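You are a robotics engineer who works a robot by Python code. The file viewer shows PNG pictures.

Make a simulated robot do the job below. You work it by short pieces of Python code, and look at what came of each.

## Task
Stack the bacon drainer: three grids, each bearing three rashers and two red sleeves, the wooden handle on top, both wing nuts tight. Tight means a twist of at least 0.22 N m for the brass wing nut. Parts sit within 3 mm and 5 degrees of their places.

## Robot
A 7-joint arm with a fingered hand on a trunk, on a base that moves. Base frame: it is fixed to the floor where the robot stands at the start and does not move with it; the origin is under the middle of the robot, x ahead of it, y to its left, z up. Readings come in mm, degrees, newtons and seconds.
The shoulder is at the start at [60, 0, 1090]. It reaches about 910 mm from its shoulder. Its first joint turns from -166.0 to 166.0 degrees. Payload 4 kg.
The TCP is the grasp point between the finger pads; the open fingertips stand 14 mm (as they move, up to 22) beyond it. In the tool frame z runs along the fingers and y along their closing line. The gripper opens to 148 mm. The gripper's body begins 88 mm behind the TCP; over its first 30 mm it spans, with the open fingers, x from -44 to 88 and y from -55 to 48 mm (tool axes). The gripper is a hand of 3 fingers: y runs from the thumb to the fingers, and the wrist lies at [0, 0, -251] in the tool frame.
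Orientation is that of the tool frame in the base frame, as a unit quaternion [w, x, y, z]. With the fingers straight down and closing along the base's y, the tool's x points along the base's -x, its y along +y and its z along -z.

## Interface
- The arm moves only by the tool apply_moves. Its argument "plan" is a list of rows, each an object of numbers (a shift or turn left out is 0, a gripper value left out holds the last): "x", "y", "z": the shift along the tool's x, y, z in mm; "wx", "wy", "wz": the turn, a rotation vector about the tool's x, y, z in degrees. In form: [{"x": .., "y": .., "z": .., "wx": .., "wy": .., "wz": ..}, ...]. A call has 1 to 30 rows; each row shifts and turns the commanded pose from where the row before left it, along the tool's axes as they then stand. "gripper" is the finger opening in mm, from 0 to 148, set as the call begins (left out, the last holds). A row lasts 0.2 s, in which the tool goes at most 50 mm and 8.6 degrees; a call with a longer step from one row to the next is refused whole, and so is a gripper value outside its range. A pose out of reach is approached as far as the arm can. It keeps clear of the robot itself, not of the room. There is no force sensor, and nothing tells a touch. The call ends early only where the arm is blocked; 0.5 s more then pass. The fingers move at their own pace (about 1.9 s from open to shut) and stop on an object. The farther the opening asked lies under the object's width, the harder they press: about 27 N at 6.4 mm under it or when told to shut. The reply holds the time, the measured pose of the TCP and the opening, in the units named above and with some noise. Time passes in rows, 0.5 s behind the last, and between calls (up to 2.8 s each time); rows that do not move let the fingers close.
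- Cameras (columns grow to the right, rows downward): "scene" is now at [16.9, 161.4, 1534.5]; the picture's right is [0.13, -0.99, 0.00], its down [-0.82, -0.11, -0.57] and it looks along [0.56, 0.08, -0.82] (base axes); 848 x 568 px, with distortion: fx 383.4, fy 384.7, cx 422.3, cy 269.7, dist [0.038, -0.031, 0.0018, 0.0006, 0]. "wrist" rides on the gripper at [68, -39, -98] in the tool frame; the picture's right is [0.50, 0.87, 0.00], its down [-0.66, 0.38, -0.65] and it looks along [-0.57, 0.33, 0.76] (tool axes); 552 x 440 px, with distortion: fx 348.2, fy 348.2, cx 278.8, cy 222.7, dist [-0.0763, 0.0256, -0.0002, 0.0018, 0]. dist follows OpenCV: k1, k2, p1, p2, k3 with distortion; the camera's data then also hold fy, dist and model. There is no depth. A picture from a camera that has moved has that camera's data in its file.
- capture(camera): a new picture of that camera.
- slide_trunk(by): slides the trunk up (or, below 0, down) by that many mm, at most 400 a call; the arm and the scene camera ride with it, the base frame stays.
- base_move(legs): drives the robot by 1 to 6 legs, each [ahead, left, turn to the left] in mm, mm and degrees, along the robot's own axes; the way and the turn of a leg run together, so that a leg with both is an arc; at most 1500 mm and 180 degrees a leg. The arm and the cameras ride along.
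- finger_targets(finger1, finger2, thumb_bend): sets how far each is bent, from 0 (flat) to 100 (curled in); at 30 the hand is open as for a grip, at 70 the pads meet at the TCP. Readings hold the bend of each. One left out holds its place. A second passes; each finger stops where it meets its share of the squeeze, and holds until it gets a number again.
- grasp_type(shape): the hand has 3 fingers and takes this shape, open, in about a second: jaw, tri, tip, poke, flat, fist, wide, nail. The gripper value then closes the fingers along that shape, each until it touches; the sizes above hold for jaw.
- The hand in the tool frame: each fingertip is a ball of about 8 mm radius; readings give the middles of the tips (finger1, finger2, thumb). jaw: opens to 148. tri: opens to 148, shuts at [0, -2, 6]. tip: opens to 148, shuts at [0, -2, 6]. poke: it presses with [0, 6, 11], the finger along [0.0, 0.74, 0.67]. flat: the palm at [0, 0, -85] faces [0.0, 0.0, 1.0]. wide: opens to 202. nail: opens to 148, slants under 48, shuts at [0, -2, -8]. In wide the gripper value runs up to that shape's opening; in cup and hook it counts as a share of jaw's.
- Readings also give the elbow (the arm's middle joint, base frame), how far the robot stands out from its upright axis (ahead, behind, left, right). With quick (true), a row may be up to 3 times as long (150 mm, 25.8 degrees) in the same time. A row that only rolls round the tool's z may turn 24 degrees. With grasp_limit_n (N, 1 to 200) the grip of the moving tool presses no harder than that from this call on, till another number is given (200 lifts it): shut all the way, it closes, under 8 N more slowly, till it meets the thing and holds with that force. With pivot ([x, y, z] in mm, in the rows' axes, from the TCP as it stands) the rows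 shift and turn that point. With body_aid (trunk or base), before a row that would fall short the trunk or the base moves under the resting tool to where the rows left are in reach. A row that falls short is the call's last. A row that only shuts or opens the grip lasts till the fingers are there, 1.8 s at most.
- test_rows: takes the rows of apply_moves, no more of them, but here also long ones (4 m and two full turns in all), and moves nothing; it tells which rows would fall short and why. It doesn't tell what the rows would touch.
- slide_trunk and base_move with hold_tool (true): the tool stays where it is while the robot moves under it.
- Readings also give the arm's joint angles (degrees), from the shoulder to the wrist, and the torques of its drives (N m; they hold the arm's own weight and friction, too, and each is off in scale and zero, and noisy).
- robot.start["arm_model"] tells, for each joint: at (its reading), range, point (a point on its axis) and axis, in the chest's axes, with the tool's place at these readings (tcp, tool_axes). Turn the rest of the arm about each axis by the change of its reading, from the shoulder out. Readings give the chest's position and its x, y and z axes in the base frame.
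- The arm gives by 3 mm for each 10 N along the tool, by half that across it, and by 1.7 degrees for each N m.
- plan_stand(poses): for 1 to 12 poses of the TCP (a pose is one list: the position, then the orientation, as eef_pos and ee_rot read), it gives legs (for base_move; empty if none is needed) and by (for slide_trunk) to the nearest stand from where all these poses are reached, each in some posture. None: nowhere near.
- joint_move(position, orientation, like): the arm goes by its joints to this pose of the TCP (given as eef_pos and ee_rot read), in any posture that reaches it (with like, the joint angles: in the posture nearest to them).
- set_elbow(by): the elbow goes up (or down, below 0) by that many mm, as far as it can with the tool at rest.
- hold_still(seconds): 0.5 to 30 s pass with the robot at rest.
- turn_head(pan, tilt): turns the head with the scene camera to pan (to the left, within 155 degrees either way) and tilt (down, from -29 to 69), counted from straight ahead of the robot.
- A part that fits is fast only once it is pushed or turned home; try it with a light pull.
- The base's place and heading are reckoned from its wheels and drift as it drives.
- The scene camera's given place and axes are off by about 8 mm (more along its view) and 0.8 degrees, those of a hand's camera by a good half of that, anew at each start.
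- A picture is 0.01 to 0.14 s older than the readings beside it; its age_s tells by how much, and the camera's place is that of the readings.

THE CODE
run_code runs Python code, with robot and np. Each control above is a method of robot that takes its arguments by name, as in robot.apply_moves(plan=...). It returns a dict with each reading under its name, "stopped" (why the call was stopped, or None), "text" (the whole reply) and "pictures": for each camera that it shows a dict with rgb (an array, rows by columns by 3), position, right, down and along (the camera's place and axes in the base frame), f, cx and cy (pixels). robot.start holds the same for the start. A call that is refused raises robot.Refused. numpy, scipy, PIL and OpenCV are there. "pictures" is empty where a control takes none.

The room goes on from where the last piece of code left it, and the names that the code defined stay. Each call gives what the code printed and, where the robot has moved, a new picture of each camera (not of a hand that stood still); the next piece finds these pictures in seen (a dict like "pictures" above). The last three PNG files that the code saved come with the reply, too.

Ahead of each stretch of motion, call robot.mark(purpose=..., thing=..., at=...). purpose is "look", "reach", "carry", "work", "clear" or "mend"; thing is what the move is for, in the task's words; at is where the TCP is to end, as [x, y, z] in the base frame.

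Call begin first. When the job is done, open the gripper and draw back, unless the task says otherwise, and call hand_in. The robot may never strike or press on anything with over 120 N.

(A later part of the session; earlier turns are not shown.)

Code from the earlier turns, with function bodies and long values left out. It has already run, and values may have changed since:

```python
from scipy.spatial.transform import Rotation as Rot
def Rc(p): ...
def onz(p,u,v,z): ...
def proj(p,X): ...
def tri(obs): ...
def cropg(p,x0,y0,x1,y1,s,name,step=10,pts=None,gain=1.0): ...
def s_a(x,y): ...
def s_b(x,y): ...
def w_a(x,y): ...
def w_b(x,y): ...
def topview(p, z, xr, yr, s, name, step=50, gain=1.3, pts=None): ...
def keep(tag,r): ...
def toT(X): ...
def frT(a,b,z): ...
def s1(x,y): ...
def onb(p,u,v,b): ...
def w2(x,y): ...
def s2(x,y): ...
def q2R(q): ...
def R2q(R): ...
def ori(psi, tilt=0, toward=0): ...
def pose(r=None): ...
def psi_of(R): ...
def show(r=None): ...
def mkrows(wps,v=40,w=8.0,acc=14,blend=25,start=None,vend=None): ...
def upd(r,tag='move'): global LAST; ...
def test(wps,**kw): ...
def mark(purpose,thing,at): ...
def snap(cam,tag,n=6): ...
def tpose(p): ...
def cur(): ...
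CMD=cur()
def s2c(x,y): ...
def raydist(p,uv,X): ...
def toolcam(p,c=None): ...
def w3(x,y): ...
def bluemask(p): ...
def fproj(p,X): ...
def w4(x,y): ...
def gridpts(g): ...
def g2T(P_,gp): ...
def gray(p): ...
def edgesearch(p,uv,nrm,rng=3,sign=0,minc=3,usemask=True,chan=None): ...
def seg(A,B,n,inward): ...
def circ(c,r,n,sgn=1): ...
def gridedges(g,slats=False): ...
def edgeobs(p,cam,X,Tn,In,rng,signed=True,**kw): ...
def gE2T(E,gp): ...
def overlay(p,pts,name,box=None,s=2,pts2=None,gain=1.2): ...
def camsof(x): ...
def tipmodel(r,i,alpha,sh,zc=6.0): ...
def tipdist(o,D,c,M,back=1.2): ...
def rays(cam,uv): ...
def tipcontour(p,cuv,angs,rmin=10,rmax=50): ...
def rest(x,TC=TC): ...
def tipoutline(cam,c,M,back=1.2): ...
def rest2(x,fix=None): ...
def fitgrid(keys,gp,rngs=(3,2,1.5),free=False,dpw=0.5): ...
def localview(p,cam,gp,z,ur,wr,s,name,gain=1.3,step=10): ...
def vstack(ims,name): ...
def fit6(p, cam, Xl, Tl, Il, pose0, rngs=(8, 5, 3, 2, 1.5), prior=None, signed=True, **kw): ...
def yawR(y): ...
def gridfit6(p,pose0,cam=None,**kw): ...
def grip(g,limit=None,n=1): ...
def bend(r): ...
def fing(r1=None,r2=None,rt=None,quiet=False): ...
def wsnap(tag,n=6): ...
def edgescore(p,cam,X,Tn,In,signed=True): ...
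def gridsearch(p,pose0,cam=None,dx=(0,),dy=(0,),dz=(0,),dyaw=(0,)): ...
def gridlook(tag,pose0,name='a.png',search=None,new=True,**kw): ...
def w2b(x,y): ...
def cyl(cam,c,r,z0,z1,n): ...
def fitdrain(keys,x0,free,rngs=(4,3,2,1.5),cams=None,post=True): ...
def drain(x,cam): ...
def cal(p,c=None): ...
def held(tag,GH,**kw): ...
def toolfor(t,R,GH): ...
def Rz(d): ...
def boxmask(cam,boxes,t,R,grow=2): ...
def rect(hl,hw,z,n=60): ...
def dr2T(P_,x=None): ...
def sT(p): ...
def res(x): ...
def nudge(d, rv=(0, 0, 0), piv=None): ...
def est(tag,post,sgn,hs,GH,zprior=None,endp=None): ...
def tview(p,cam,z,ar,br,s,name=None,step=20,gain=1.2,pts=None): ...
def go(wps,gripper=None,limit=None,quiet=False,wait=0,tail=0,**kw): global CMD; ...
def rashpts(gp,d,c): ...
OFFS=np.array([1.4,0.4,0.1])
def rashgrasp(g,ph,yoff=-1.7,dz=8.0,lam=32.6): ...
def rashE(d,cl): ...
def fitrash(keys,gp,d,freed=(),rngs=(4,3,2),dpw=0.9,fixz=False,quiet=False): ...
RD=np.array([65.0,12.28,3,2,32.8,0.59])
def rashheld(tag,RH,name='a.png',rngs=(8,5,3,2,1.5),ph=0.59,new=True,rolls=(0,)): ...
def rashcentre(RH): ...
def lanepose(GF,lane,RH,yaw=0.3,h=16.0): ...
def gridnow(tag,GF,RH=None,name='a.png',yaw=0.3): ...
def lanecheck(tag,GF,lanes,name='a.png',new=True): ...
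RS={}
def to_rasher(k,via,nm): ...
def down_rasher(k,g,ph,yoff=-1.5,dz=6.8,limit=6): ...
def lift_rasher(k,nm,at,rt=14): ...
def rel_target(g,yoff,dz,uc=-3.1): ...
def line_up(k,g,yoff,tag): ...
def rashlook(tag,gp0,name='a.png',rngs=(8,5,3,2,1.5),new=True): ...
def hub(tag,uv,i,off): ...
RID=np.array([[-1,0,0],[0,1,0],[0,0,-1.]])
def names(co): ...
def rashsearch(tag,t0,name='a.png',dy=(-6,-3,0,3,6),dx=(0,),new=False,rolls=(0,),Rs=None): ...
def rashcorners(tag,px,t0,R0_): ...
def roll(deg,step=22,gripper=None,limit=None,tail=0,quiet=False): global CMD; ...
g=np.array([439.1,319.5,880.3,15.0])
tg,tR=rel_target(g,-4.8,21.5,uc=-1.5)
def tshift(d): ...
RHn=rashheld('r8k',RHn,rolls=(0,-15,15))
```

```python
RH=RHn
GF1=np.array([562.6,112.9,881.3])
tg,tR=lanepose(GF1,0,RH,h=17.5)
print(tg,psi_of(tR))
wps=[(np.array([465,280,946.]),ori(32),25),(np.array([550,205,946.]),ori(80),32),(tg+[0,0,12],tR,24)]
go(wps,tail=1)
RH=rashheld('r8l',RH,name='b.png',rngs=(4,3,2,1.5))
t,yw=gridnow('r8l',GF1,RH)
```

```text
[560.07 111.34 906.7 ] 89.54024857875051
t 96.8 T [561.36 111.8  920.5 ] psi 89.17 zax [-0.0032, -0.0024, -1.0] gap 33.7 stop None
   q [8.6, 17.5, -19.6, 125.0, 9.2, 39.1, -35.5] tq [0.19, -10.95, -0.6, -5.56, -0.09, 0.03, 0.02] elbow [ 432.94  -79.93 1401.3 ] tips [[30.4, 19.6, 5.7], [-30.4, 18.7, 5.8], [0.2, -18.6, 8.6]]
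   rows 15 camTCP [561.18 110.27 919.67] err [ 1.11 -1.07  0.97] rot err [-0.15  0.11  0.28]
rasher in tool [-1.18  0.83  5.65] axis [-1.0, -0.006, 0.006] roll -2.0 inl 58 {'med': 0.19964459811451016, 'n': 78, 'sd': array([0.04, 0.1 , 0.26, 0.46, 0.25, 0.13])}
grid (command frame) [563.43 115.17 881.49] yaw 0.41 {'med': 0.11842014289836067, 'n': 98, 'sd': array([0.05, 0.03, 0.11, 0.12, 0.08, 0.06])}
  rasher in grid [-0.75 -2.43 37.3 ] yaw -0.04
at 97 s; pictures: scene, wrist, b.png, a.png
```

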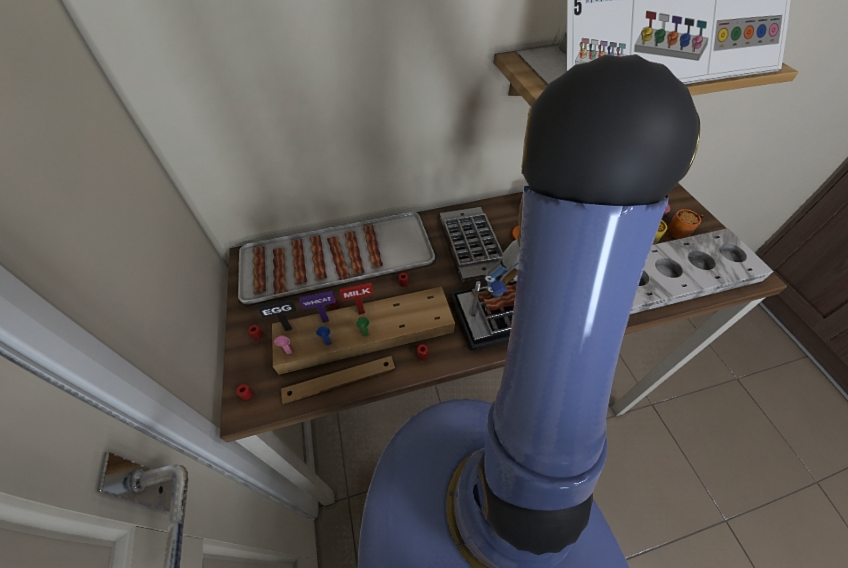

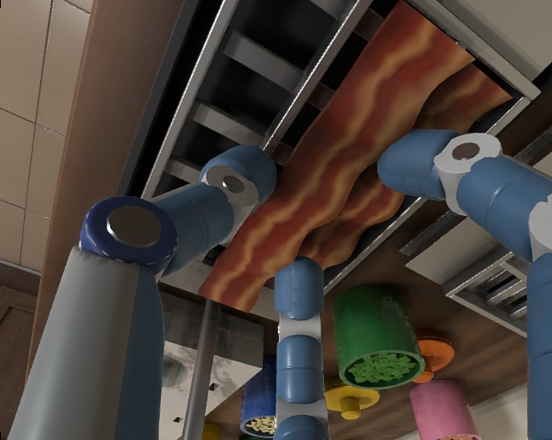

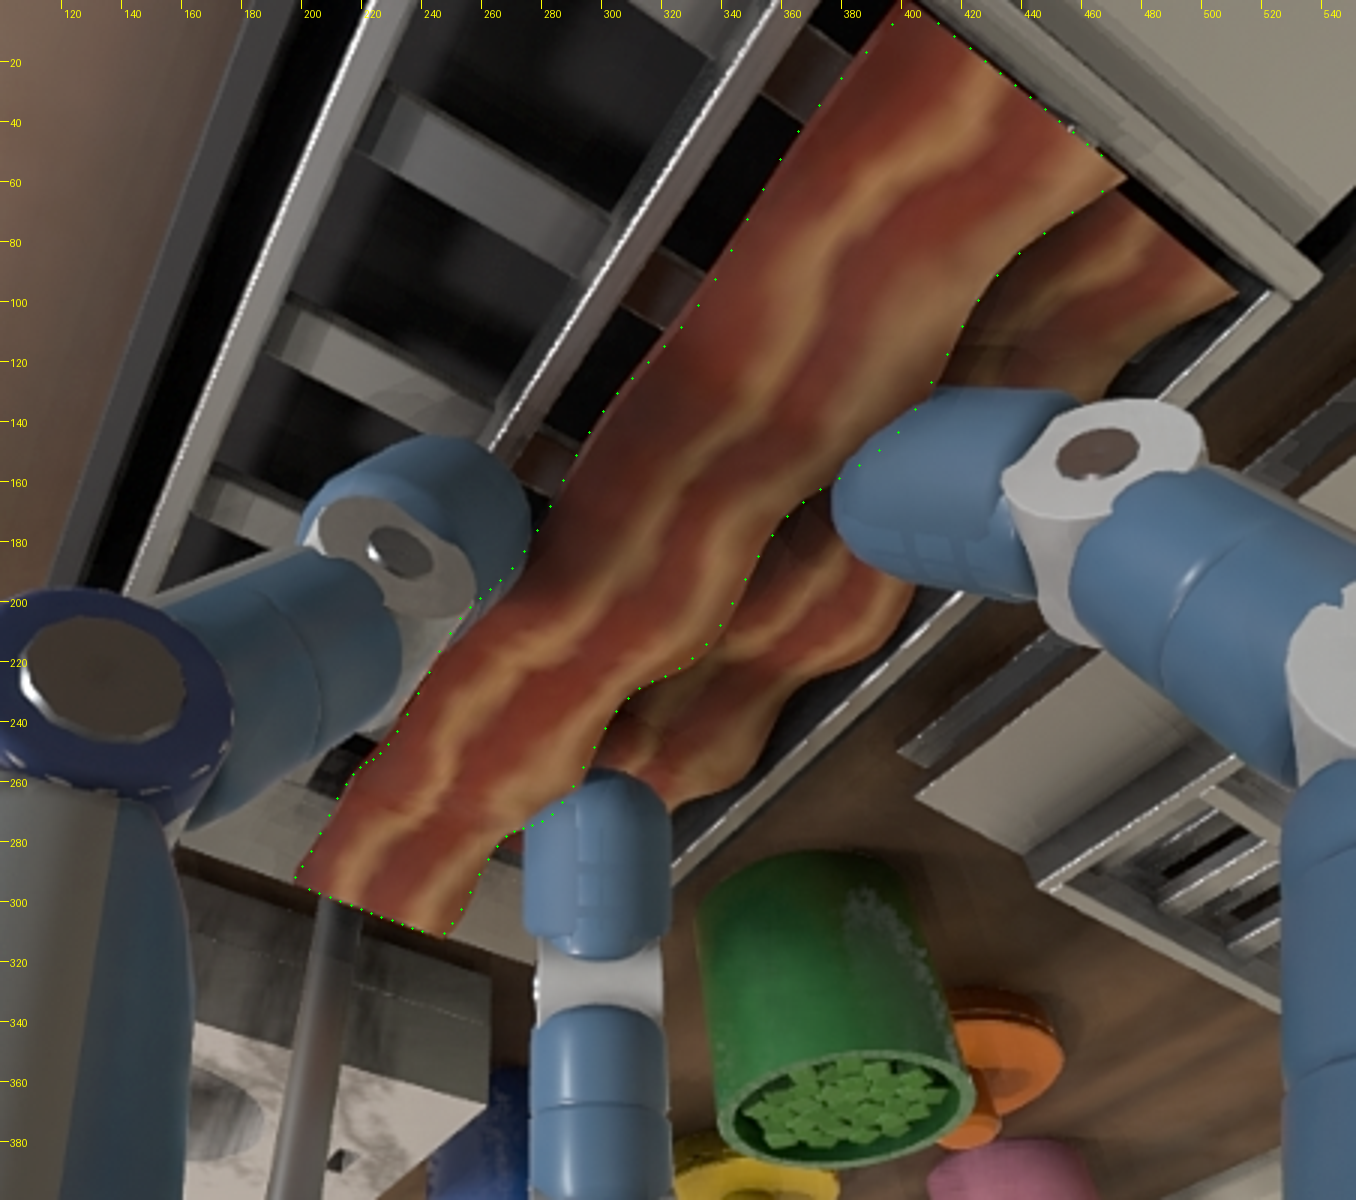

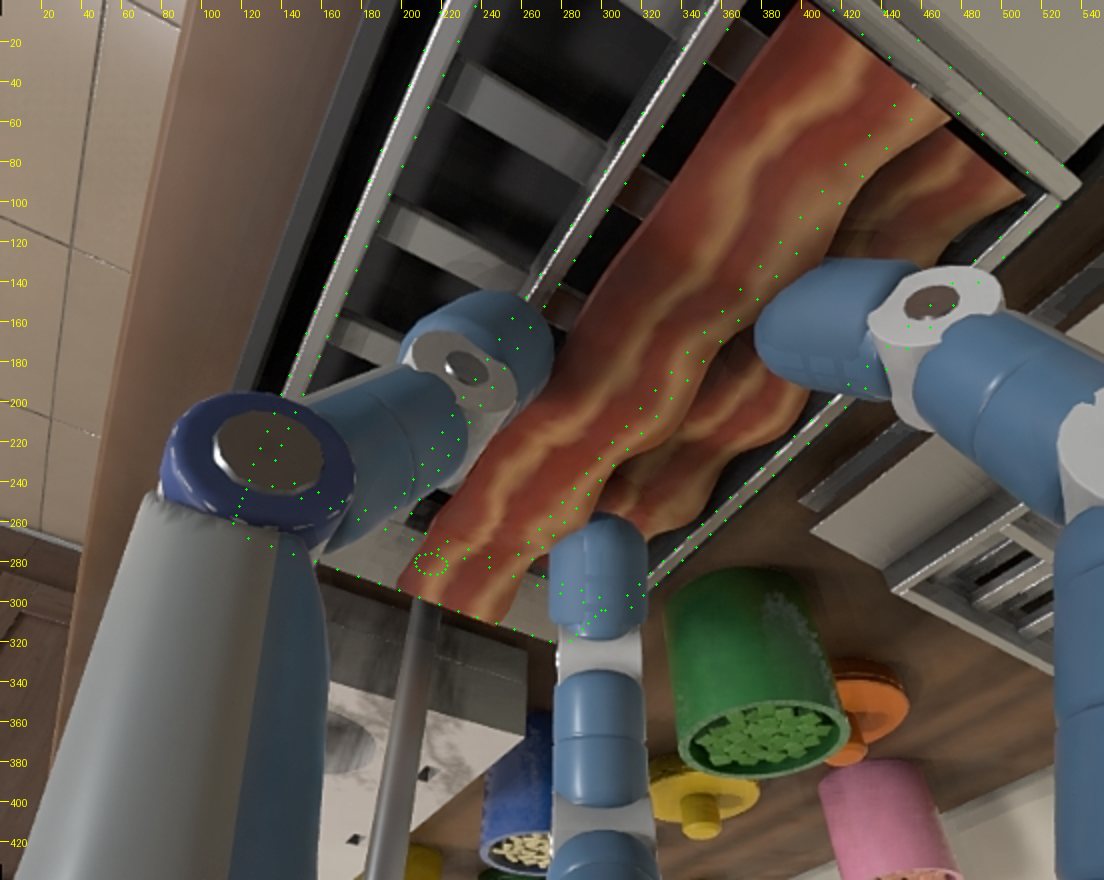

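```python
go([(*nudge((0.6,1.9,-12.0)),6)],blend=10,tail=1)
wsnap('r8m'); t,yw=gridnow('r8m',t,RH)
```

```text
t 98.3 T [561.45 114.27 908.9 ] psi 89.33 zax [-0.0008, -0.0056, -1.0] gap 33.4 stop None
   q [9.1, 19.5, -18.9, 124.8, 10.1, 37.4, -36.3] tq [0.25, -10.97, -0.38, -4.67, -0.04, 0.02, 0.02] elbow [ 432.5   -68.05 1395.6 ] tips [[30.4, 19.6, 5.7], [-30.4, 18.7, 5.8], [0.2, -18.1, 10.1]]
   rows 4 camTCP [561.27 113.45 907.09] err [0.6  0.21 0.39] rot err [-0.41  0.11  0.4 ]
grid (command frame) [563.26 114.37 881.42] yaw 0.44 {'med': 0.12231105228150106, 'n': 100, 'sd': array([0.04, 0.03, 0.08, 0.1 , 0.06, 0.04])}
  rasher in grid [ 0.03  0.27 25.37] yaw 0.05
at 98 s; pictures: scene, wrist, a.png
```

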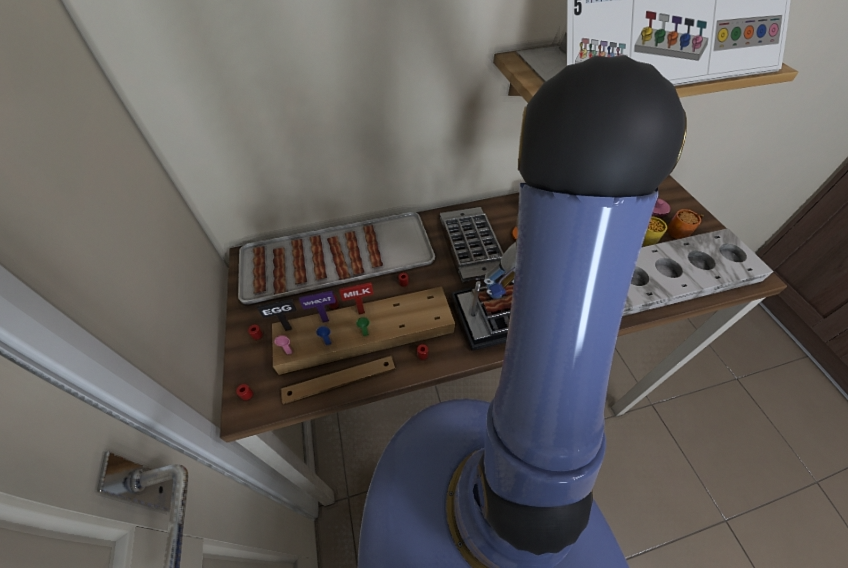

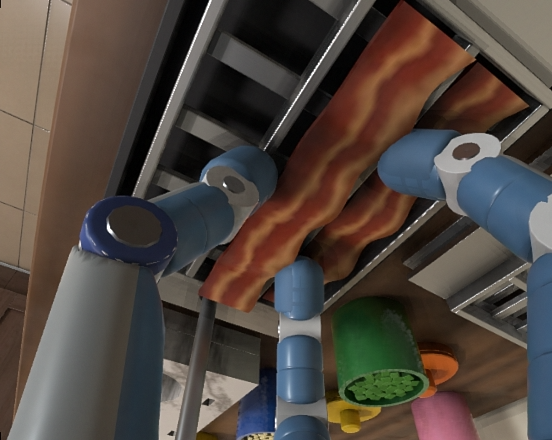

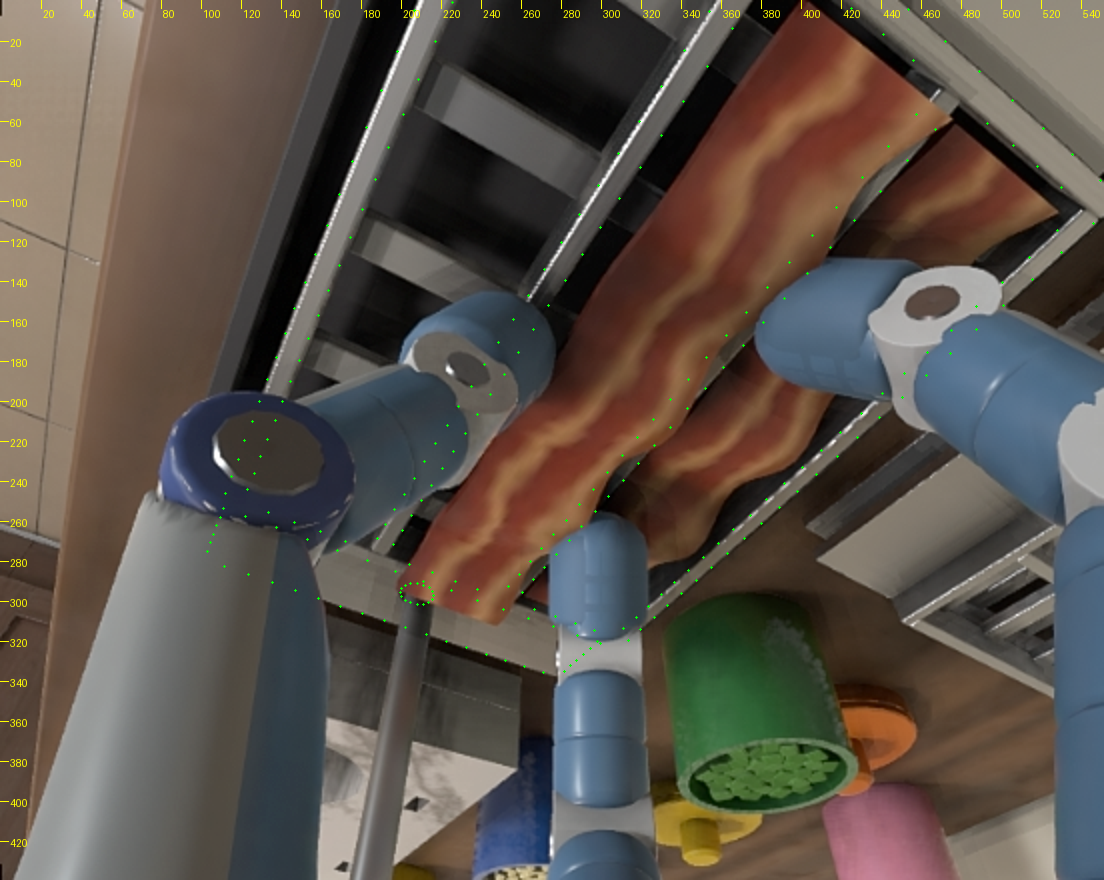

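```python
mark('clear','rasher',(558,125,940))
go([(CMD[0]+[0,0,14],CMD[1],12),(CMD[0]+[-3,10,34],CMD[1],20)],gripper=62,wait=2,tail=1)
t,yw=lanecheck('r8n',t,(0,1))
```

```text
t 100.9 T [558.1  124.38 939.3 ] psi 89.17 zax [-0.0007, -0.0056, -1.0] gap 63.0 stop None
   q [7.4, 16.6, -19.6, 121.8, 8.0, 43.2, -33.2] tq [0.75, -11.18, -0.26, -5.51, 0.07, -0.04, -0.07] elbow [ 430.17  -84.86 1400.3 ] tips [[34.4, 19.5, 5.4], [-34.9, 20.8, 5.6], [-0.1, -39.1, 5.7]]
   rows 7 camTCP [559.   124.57 938.47] err [ 1.33  1.33 -2.23] rot err [-0.29  0.03  0.32]
grid (command frame) [563.38 113.99 884.6 ] yaw 0.34 {'med': 0.11732616656165296, 'n': 197, 'sd': array([0.06, 0.03, 0.09, 0.1 , 0.07, 0.04])}
lane 0 offset [0.2  0.69 0.  ] yaw 0.07 inl 50 | free z [-0.23  0.48  0.63]
lane 1 offset [-0.25 -0.4   0.  ] yaw -0.16 inl 60 | free z [-0.28 -0.85  0.65]
at 101 s; pictures: scene, wrist, a.png
```

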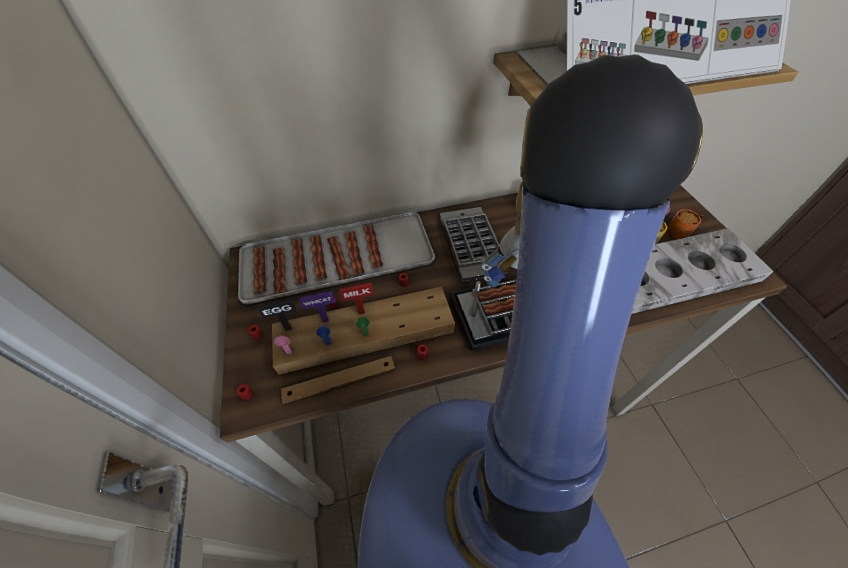

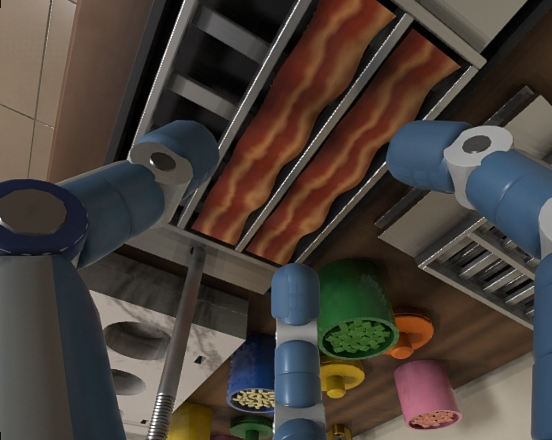

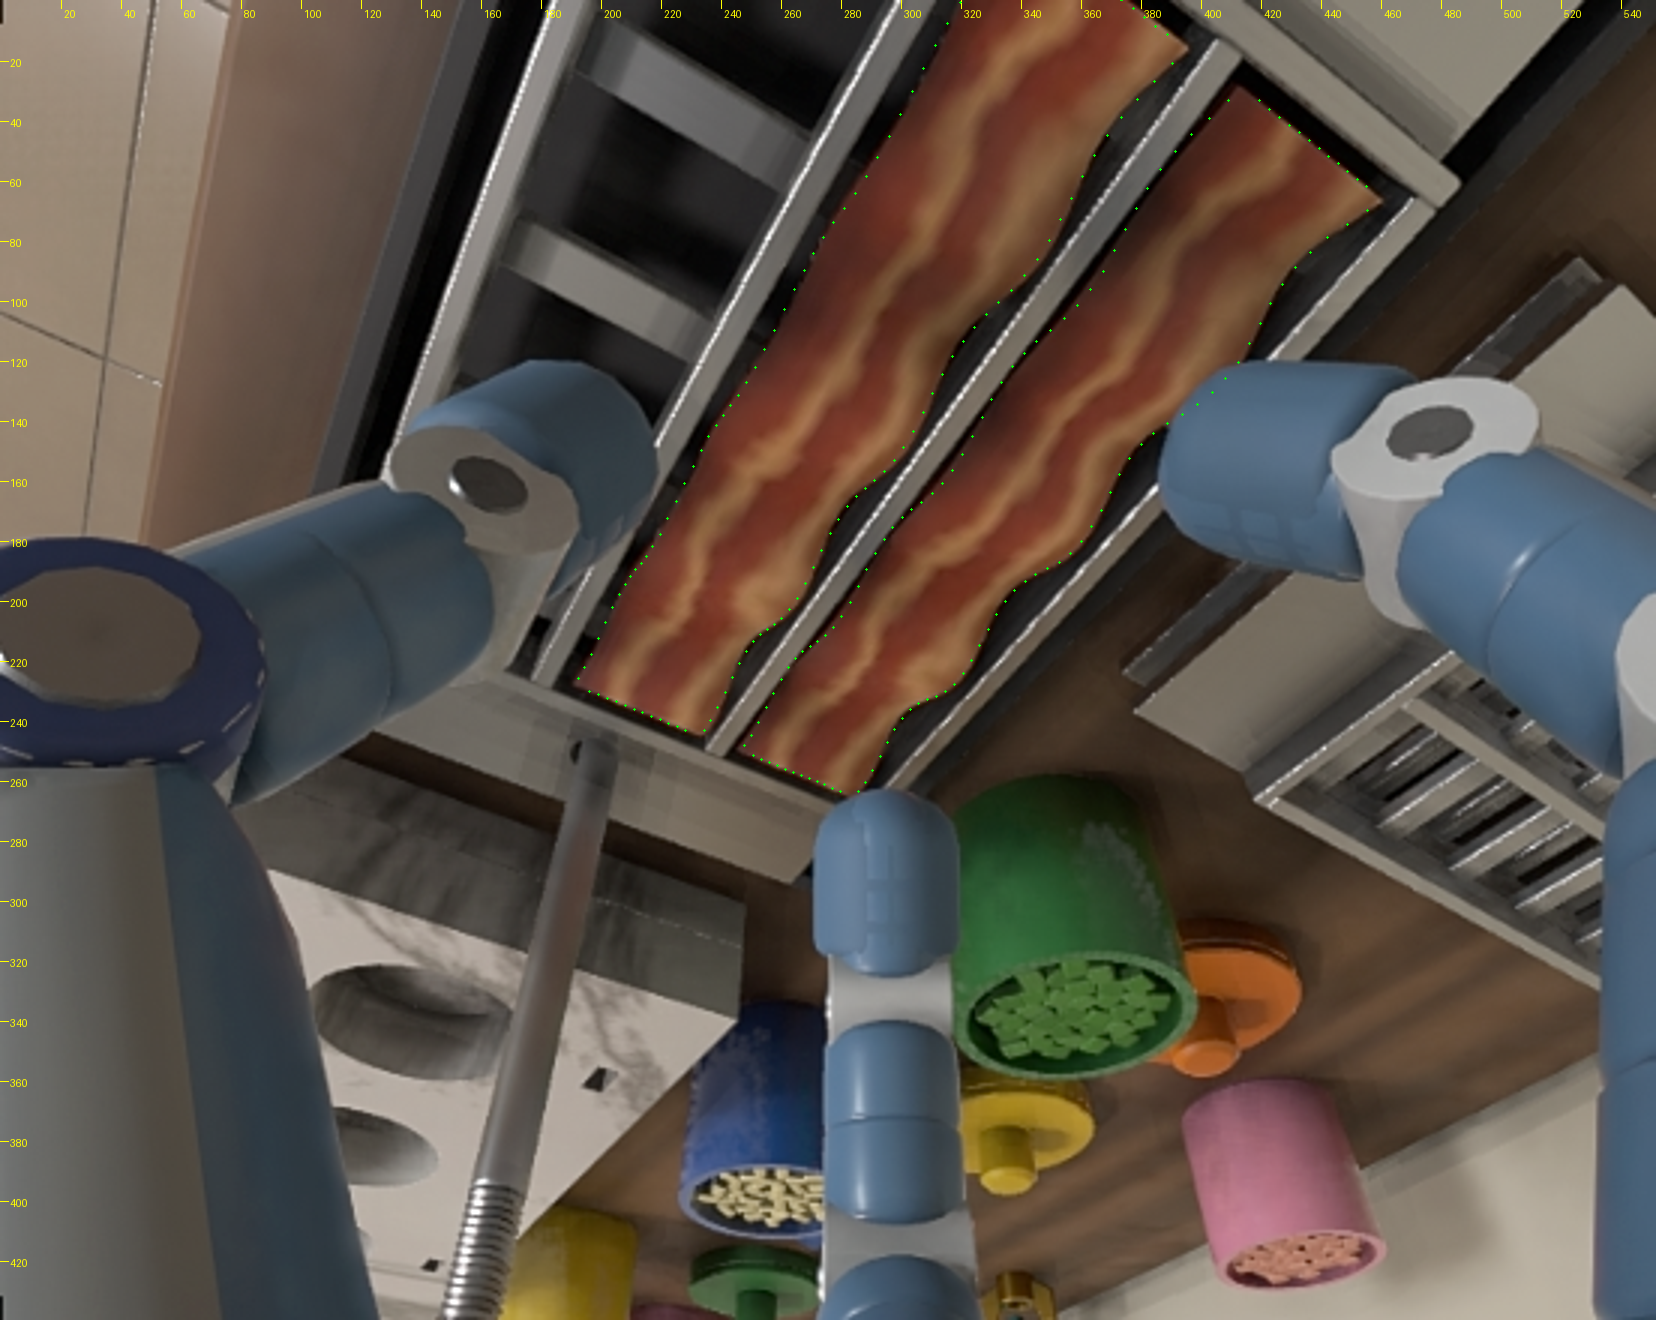

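```python
TILT=5.0
def tray_pose(g,yoff,dz,uc=-1.0,tilt=TILT):
    # hand pose with the rasher's top centre at tool (uc,yoff,dz)
    Rt=ori(g[3],tilt,g[3]-90)
    return np.array(g[:3])-Rt@np.array([uc,yoff,dz])-OFFS,Rt
def traylook(tag,g,name='a.png'):
    p=wsnap(tag); p['tp_meas']=p['tp']; p['tp']=(CMD[0]+OFFS,CMD[1]); tp,Rt=p['tp']; best=None
    for du in(-3,0,3):
      for dv in(-2.5,0,2.5):
        g1,d,c,O_=fitrash((tag,),np.array(g,float)+[dv,du,0,0],RD,(),rngs=(5,3,2),fixz=True,quiet=True)
        g1,d,c,O_=fitrash((tag,),g1,RD,(),rngs=(3,2,1.5),quiet=True)
        q,n,ok=O_[0]; s=(np.abs(((rashpts(g1,d,c[0])-q)*n).sum(1))[ok]<0.7).sum()
        if best is None or s>best[0]: best=(s,g1,c[0])
    s,g1,c=best
    print('rasher',g1,'inl',s,'| in tool',Rt.T@(g1[:3]-tp),'| meas-cmd',p['tp_meas'][0]-tp,np.degrees(Rot.from_matrix(p['tp_meas'][1]@Rt.T).as_rotvec()))
    if name: overlay(p,rashpts(g1,RD,c),name,(100,0,552,340),3)
    return g1
g=RS[7][0].copy(); g[2]=870.2
tg,tR=tray_pose(g,-3,10.5); print(tg,tR[:,2],psi_of(tR))
mark('reach','rasher',tg)
wps=[(np.array([520,215,952.]),ori(65),35),(np.array([345,335,935.]),ori(8,4,-90),42),(tg+[0,0,12],tR,22)]
go(wps,gripper=50,limit=9,tail=1)
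fing(None,None,25)
g=traylook('r7a',g)
```

```text
[311.15 357.47 880.82] [-0.09 -0.   -1.  ] -0.6156692400498652
t 104.2 T [309.36 358.72 893.5 ] psi -0.81 zax [-0.0893, -0.0042, -0.996] gap 50.5 stop None
   q [-3.5, 49.5, 6.5, 72.2, 0.2, 58.1, -83.5] tq [0.69, -21.38, 1.39, -6.46, 0.16, -0.06, 0.01] elbow [ 378.55   67.06 1282.1 ] tips [[29.6, 15.8, 5.9], [-28.3, 16.5, 5.4], [0.2, -32.2, 5.7]]
   rows 16 camTCP [309.46 357.45 893.52] err [-1.7  -0.02  0.7 ] rot err [-0.16  0.12  0.16]
t 105.1 T [309.68 358.74 893.6 ] psi -0.70 zax [-0.0893, -0.0041, -0.996] gap 36.5 stop None
   q [-3.5, 49.4, 6.5, 72.3, 0.3, 58.0, -83.5] tq [0.41, -20.99, 1.48, -6.67, 0.07, -0.03, -0.03] elbow [ 378.55   67.06 1282.1 ] tips [[29.6, 15.8, 5.9], [-28.3, 16.5, 5.4], [0.4, -26.8, 5.0]]
   bend [56.0, 57.0, 59.0] camTCP [309.76 357.44 893.53] err [-1.4  -0.02  0.7 ] rot err [-0.1   0.16  0.07]
rasher [313.15 359.3  870.38   0.43] inl 60 | in tool [-1.43 -2.57 22.4 ] | meas-cmd [-2.8  -0.42  0.6 ] [-0.1   0.16  0.07]
at 105 s; pictures: scene, wrist, a.png
```

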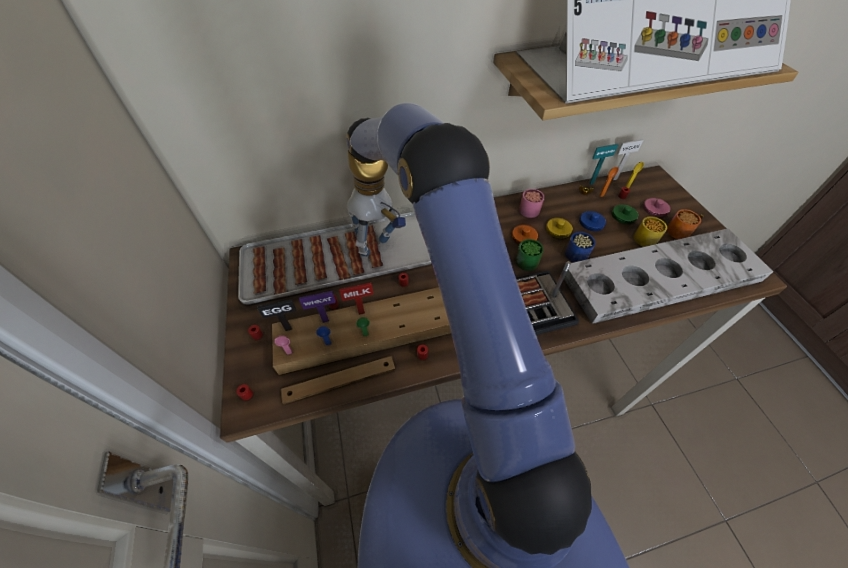

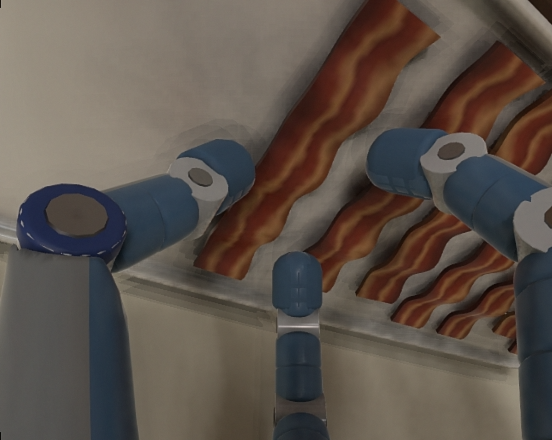

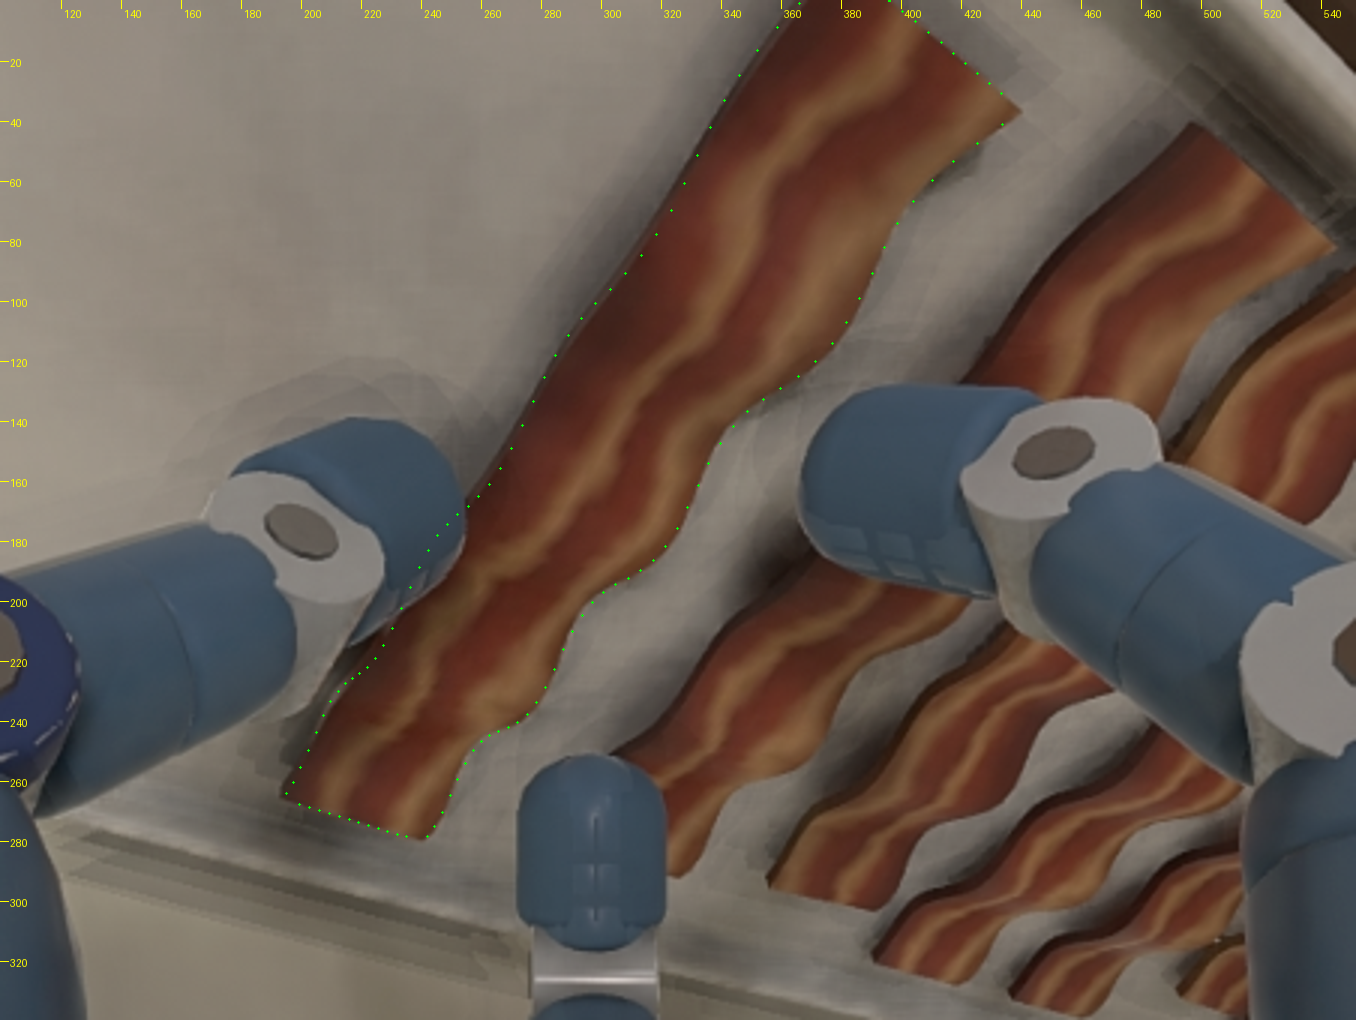

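```python
tg,tR=tray_pose(g,-3.6,10.5); print(tg-CMD[0])
go([(tg+[0,0,8],tR,4),(tg,tR,4)],blend=8,tail=1)
_=traylook('r7b',g,name=None)
fing(None,None,7)
RT5=Rot.from_euler('x',5,degrees=True).as_matrix()@RID
RHn=rashsearch('r7c',(-1,3,10.8),dy=(-2,0,2),new=True,Rs=RT5)
```

```text
[ -2.08   0.45 -11.77]
t 106.2 T [310.56 358.9  882.  ] psi 0.11 zax [-0.0916, -0.0052, -0.9958] gap 36.5 stop None
   q [-3.6, 50.5, 6.3, 72.6, 0.3, 56.6, -82.8] tq [0.63, -21.6, 1.48, -6.28, 0.06, -0.07, -0.04] elbow [ 382.56   70.17 1276.1 ] tips [[29.6, 15.8, 5.9], [-28.3, 16.5, 5.4], [0.4, -26.8, 5.0]]
   rows 5 camTCP [310.75 357.75 879.88] err [ 1.69 -0.17 -1.17] rot err [-0.17  0.21  0.32]
rasher [311.79 359.43 871.17   0.42] inl 61 | in tool [-1.12 -2.18  9.83] | meas-cmd [ 0.29 -0.57 -1.27] [-0.17  0.21  0.32]
t 107.5 T [310.56 357.45 883.7 ] psi 0.11 zax [-0.0893, -0.0035, -0.996] gap 30.2 stop None
   q [-3.6, 50.4, 6.2, 72.6, 0.2, 56.7, -82.8] tq [-0.69, -18.43, 2.13, -5.39, 0.39, -0.04, 0.01] elbow [ 380.17   71.27 1274.7 ] tips [[27.8, 17.5, 7.0], [-28.1, 18.1, 6.5], [-0.4, -17.5, 9.4]]
   bend [56.0, 56.0, 67.0] camTCP [310.01 357.07 882.7 ] err [ 0.95 -0.85  1.65] rot err [-0.15 -0.03  0.31]
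rasher in tool [-1.14  2.86 11.79] axis [-1.0, 0.016, 0.006] roll 7.7 inl 55 {'med': 0.2370558319738315, 'n': 68, 'sd': array([0.04, 0.12, 0.4 , 0.83, 0.34, 0.16])}
at 107 s; pictures: scene, wrist, a.png
```

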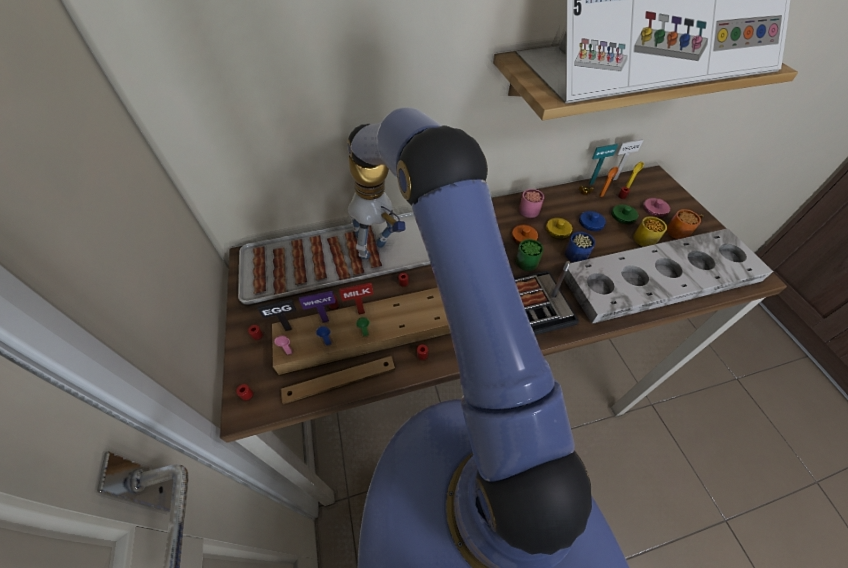

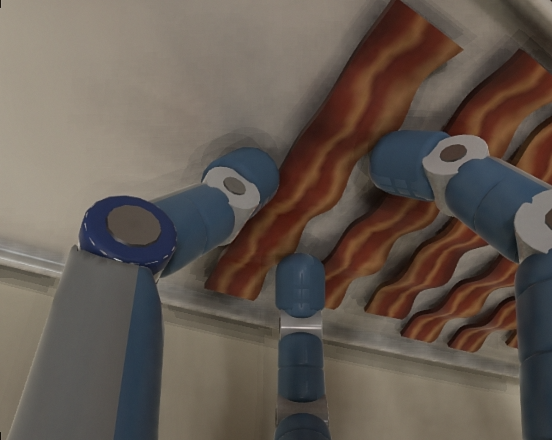

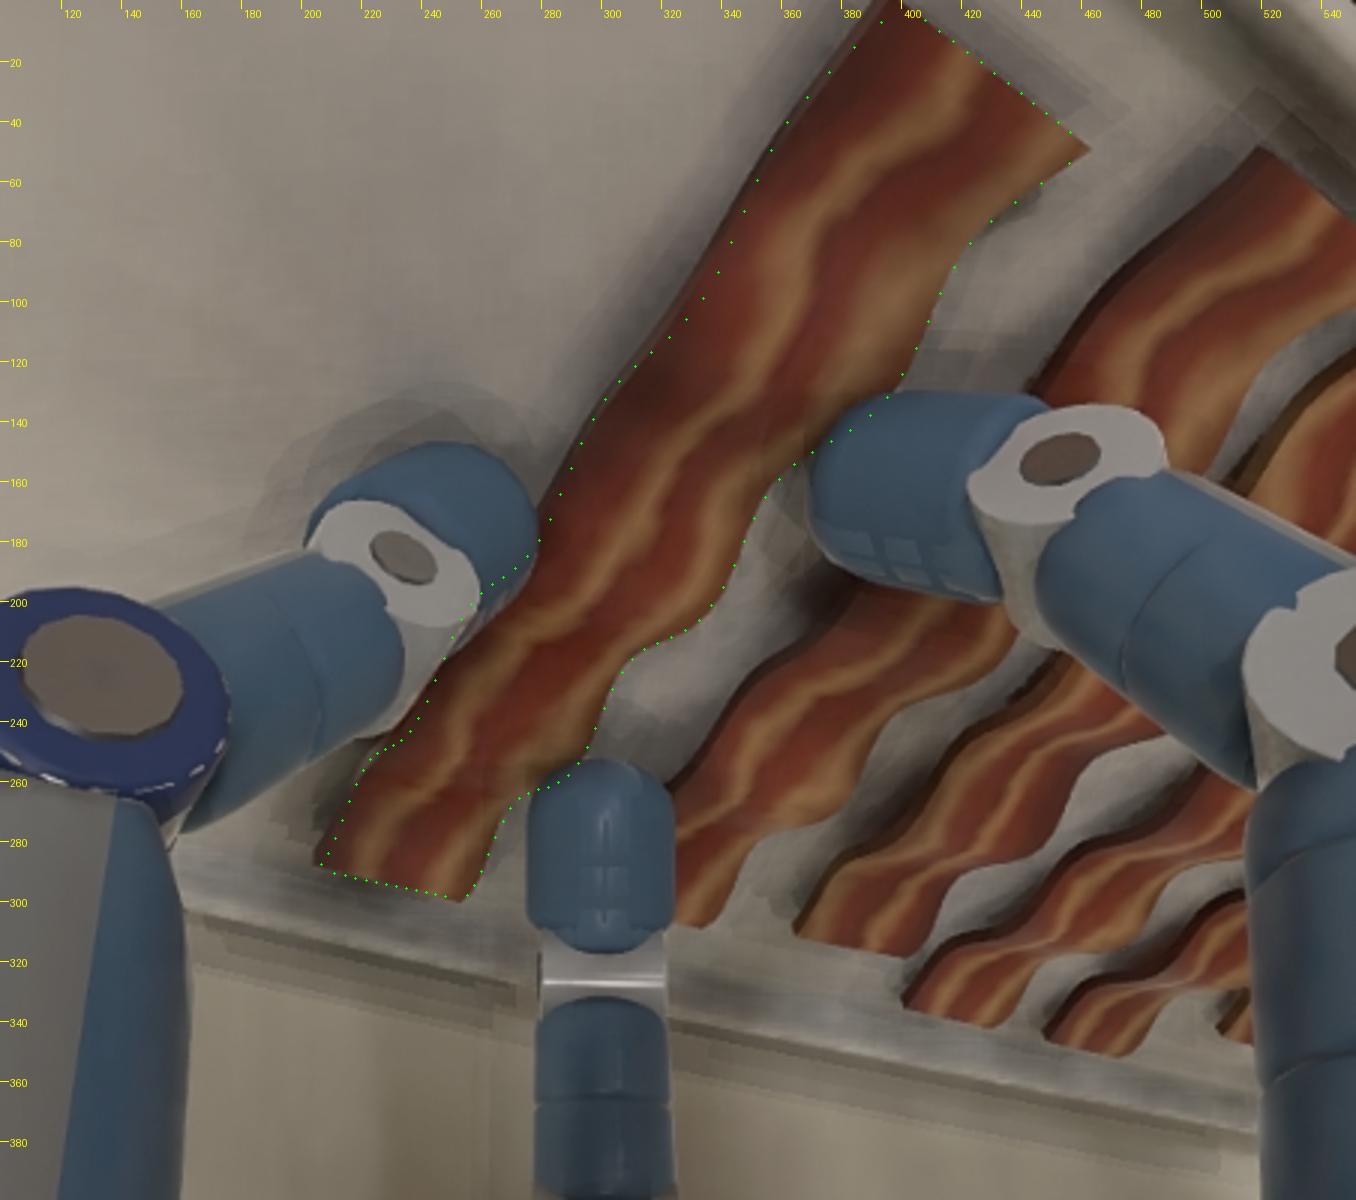

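```python
mark('carry','rasher',(561,80,900))
go([(CMD[0]+[0,0,10],CMD[1],5),(CMD[0]+[3,-2,26],CMD[1],10)],blend=15,tail=1)
RHn=rashheld('r7d',RHn,rolls=(0,-10,10))
```

```text
t 108.9 T [313.24 358.45 908.4 ] psi -0.00 zax [-0.0913, -0.0033, -0.9958] gap 28.9 stop None
   q [-3.1, 48.1, 6.5, 72.0, 0.3, 59.5, -82.9] tq [0.29, -20.37, 1.42, -7.09, 0.06, 0.03, 0.01] elbow [ 383.48   65.02 1288.  ] tips [[29.3, 23.4, 5.4], [-28.7, 23.4, 6.1], [-0.7, -9.4, 5.6]]
   rows 6 camTCP [312.87 357.5  907.27] err [0.81 1.58 0.22] rot err [0.01 0.18 0.27]
rasher in tool [-1.24  8.68 10.53] axis [-1.0, 0.008, 0.009] roll 15.2 inl 38 {'med': 0.1004535901776513, 'n': 43, 'sd': array([0.04, 0.24, 0.48, 0.53, 0.42, 0.18])}
at 109 s; pictures: scene, wrist, a.png
```

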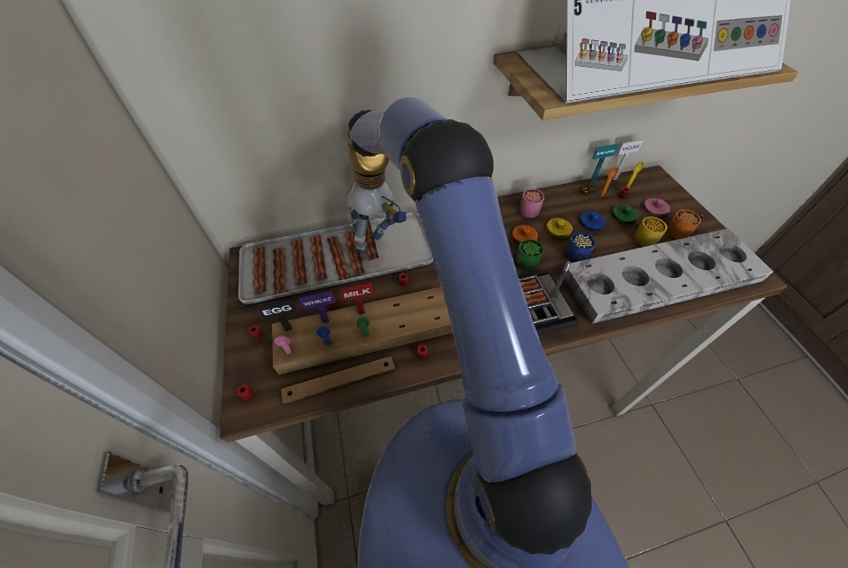

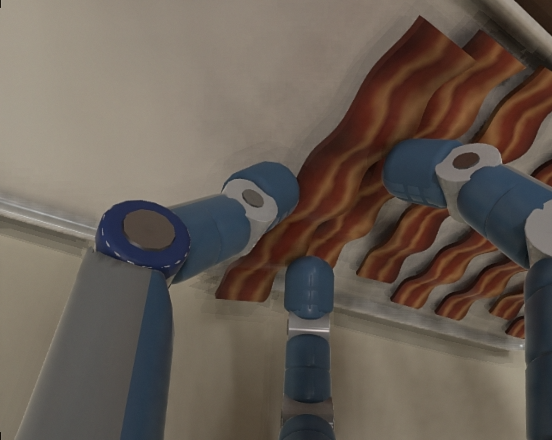

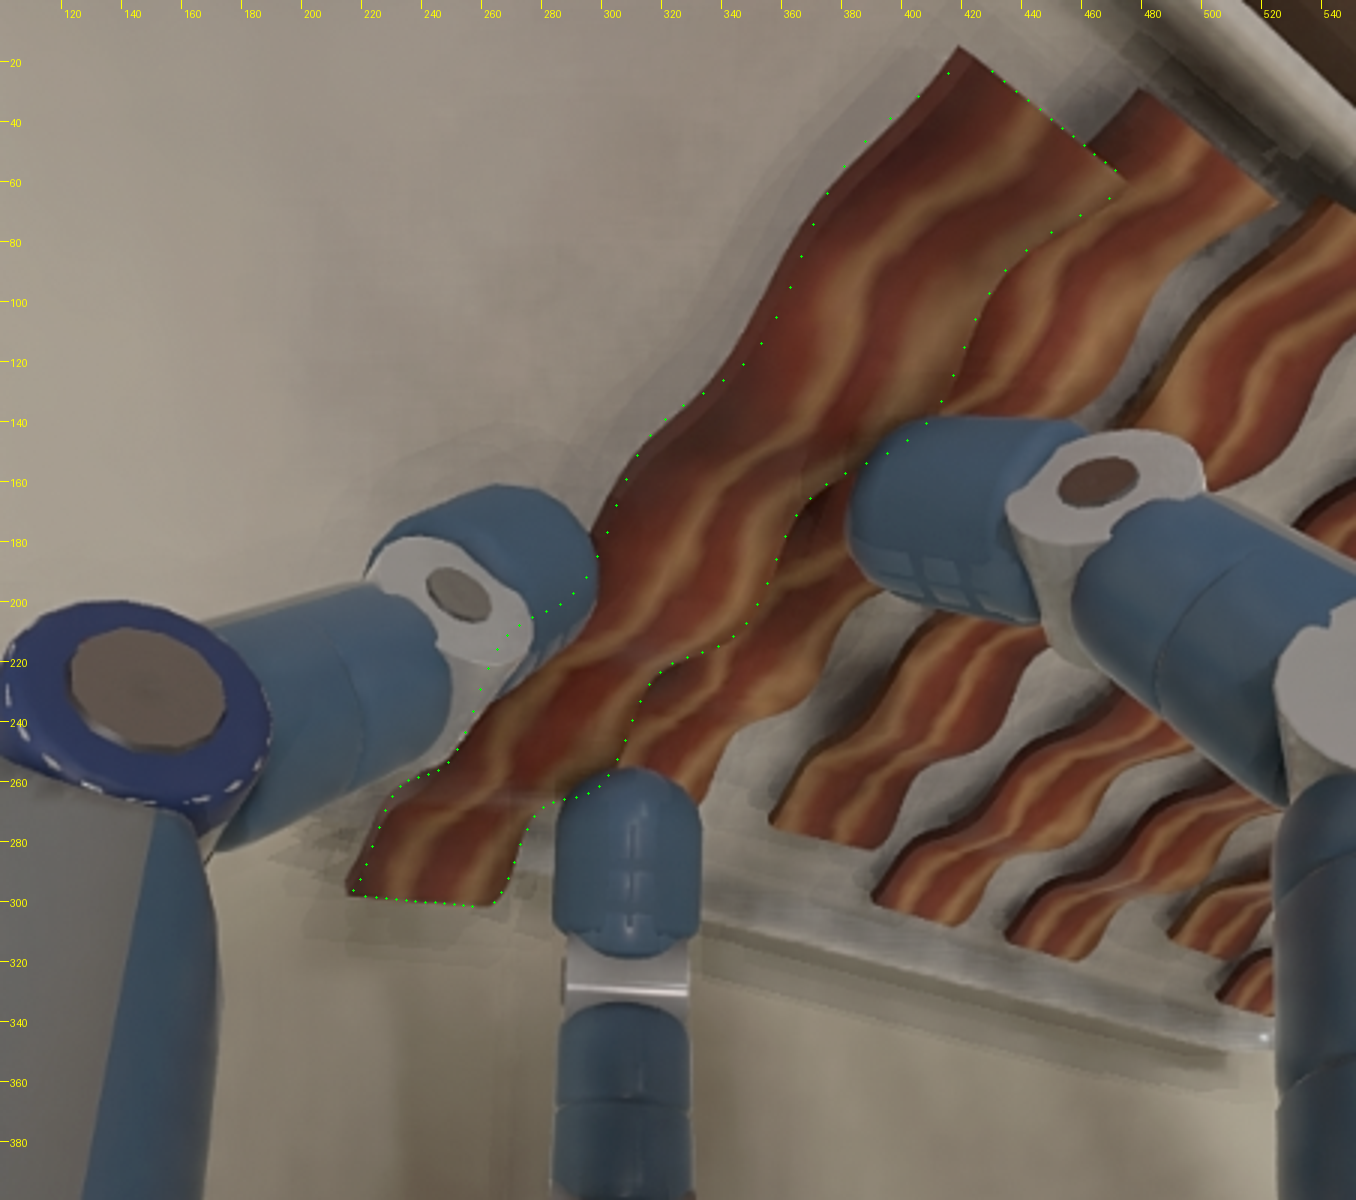

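```python
RH=RHn
GF1=np.array([563.3,114.4,881.4])
tg,tR=lanepose(GF1,-1,RH,h=16.8); tg=tg+[0,2.6,0]
print(tg,psi_of(tR))
wps=[(np.array([350,330,940.]),ori(10,3,-90),22),(np.array([545,205,946.]),ori(78),36),(tg+[0,8,22],tR,32),(tg+[0,0,12],tR,14)]
print(test(wps))
go(wps,tail=1)
RH=rashheld('r7e',RH,name='b.png',rngs=(4,3,2,1.5))
t,yw=gridnow('r7e',GF1,RH)
```

```text
[560.82  74.97 906.1 ] 90.16517613347237
18 every row is in reach
fingertips at the last pose, as now bent (base frame): [[611.0, -1.0, 911.0], [627.0, -56.0, 912.0], [587.0, -37.0, 912.0]]
{'stopped': None, 'text': 'every row is in reach\nfingertips at the last pose, as now bent (base frame): [[611.0, -1.0, 911.0], [627.0, -56.0, 912.0], [587.0, -37.0, 912.0]]', 'every row is in reach': '', 'fingertips at the last pose, as now bent (base frame)': [[611.0, -1.0, 911.0], [627.0, -56.0, 912.0], [587.0, -37.0, 912.0]], 'pictures': {}}
t 112.9 T [561.52  76.8  918.1 ] psi 89.99 zax [-0.0012, 0.0016, -1.0] gap 29.0 stop None
   q [8.6, 13.8, -22.1, 131.4, 8.9, 36.0, -37.7] tq [0.71, -9.83, -0.53, -5.42, -0.03, 0.05, -0.03] elbow [ 431.63 -101.19 1409.4 ] tips [[29.3, 23.4, 5.4], [-28.7, 23.4, 6.1], [-0.7, -9.4, 5.6]]
   rows 19 camTCP [561.59  76.34 918.02] err [ 0.77  1.37 -0.08] rot err [ 0.14 -0.01  0.12]
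rasher in tool [-1.33  8.94 10.57] axis [-1.0, 0.003, 0.008] roll 15.8 inl 57 {'med': 0.16584285001721974, 'n': 65, 'sd': array([0.03, 0.16, 0.28, 0.32, 0.26, 0.14])}
grid (command frame) [563.76 113.37 882.62] yaw 0.34 {'med': 0.1219876851731633, 'n': 125, 'sd': array([0.04, 0.06, 0.1 , 0.09, 0.07, 0.06])}
  rasher in grid [ -0.26 -30.18  35.57] yaw -0.24
at 113 s; pictures: scene, wrist, b.png, a.png
```

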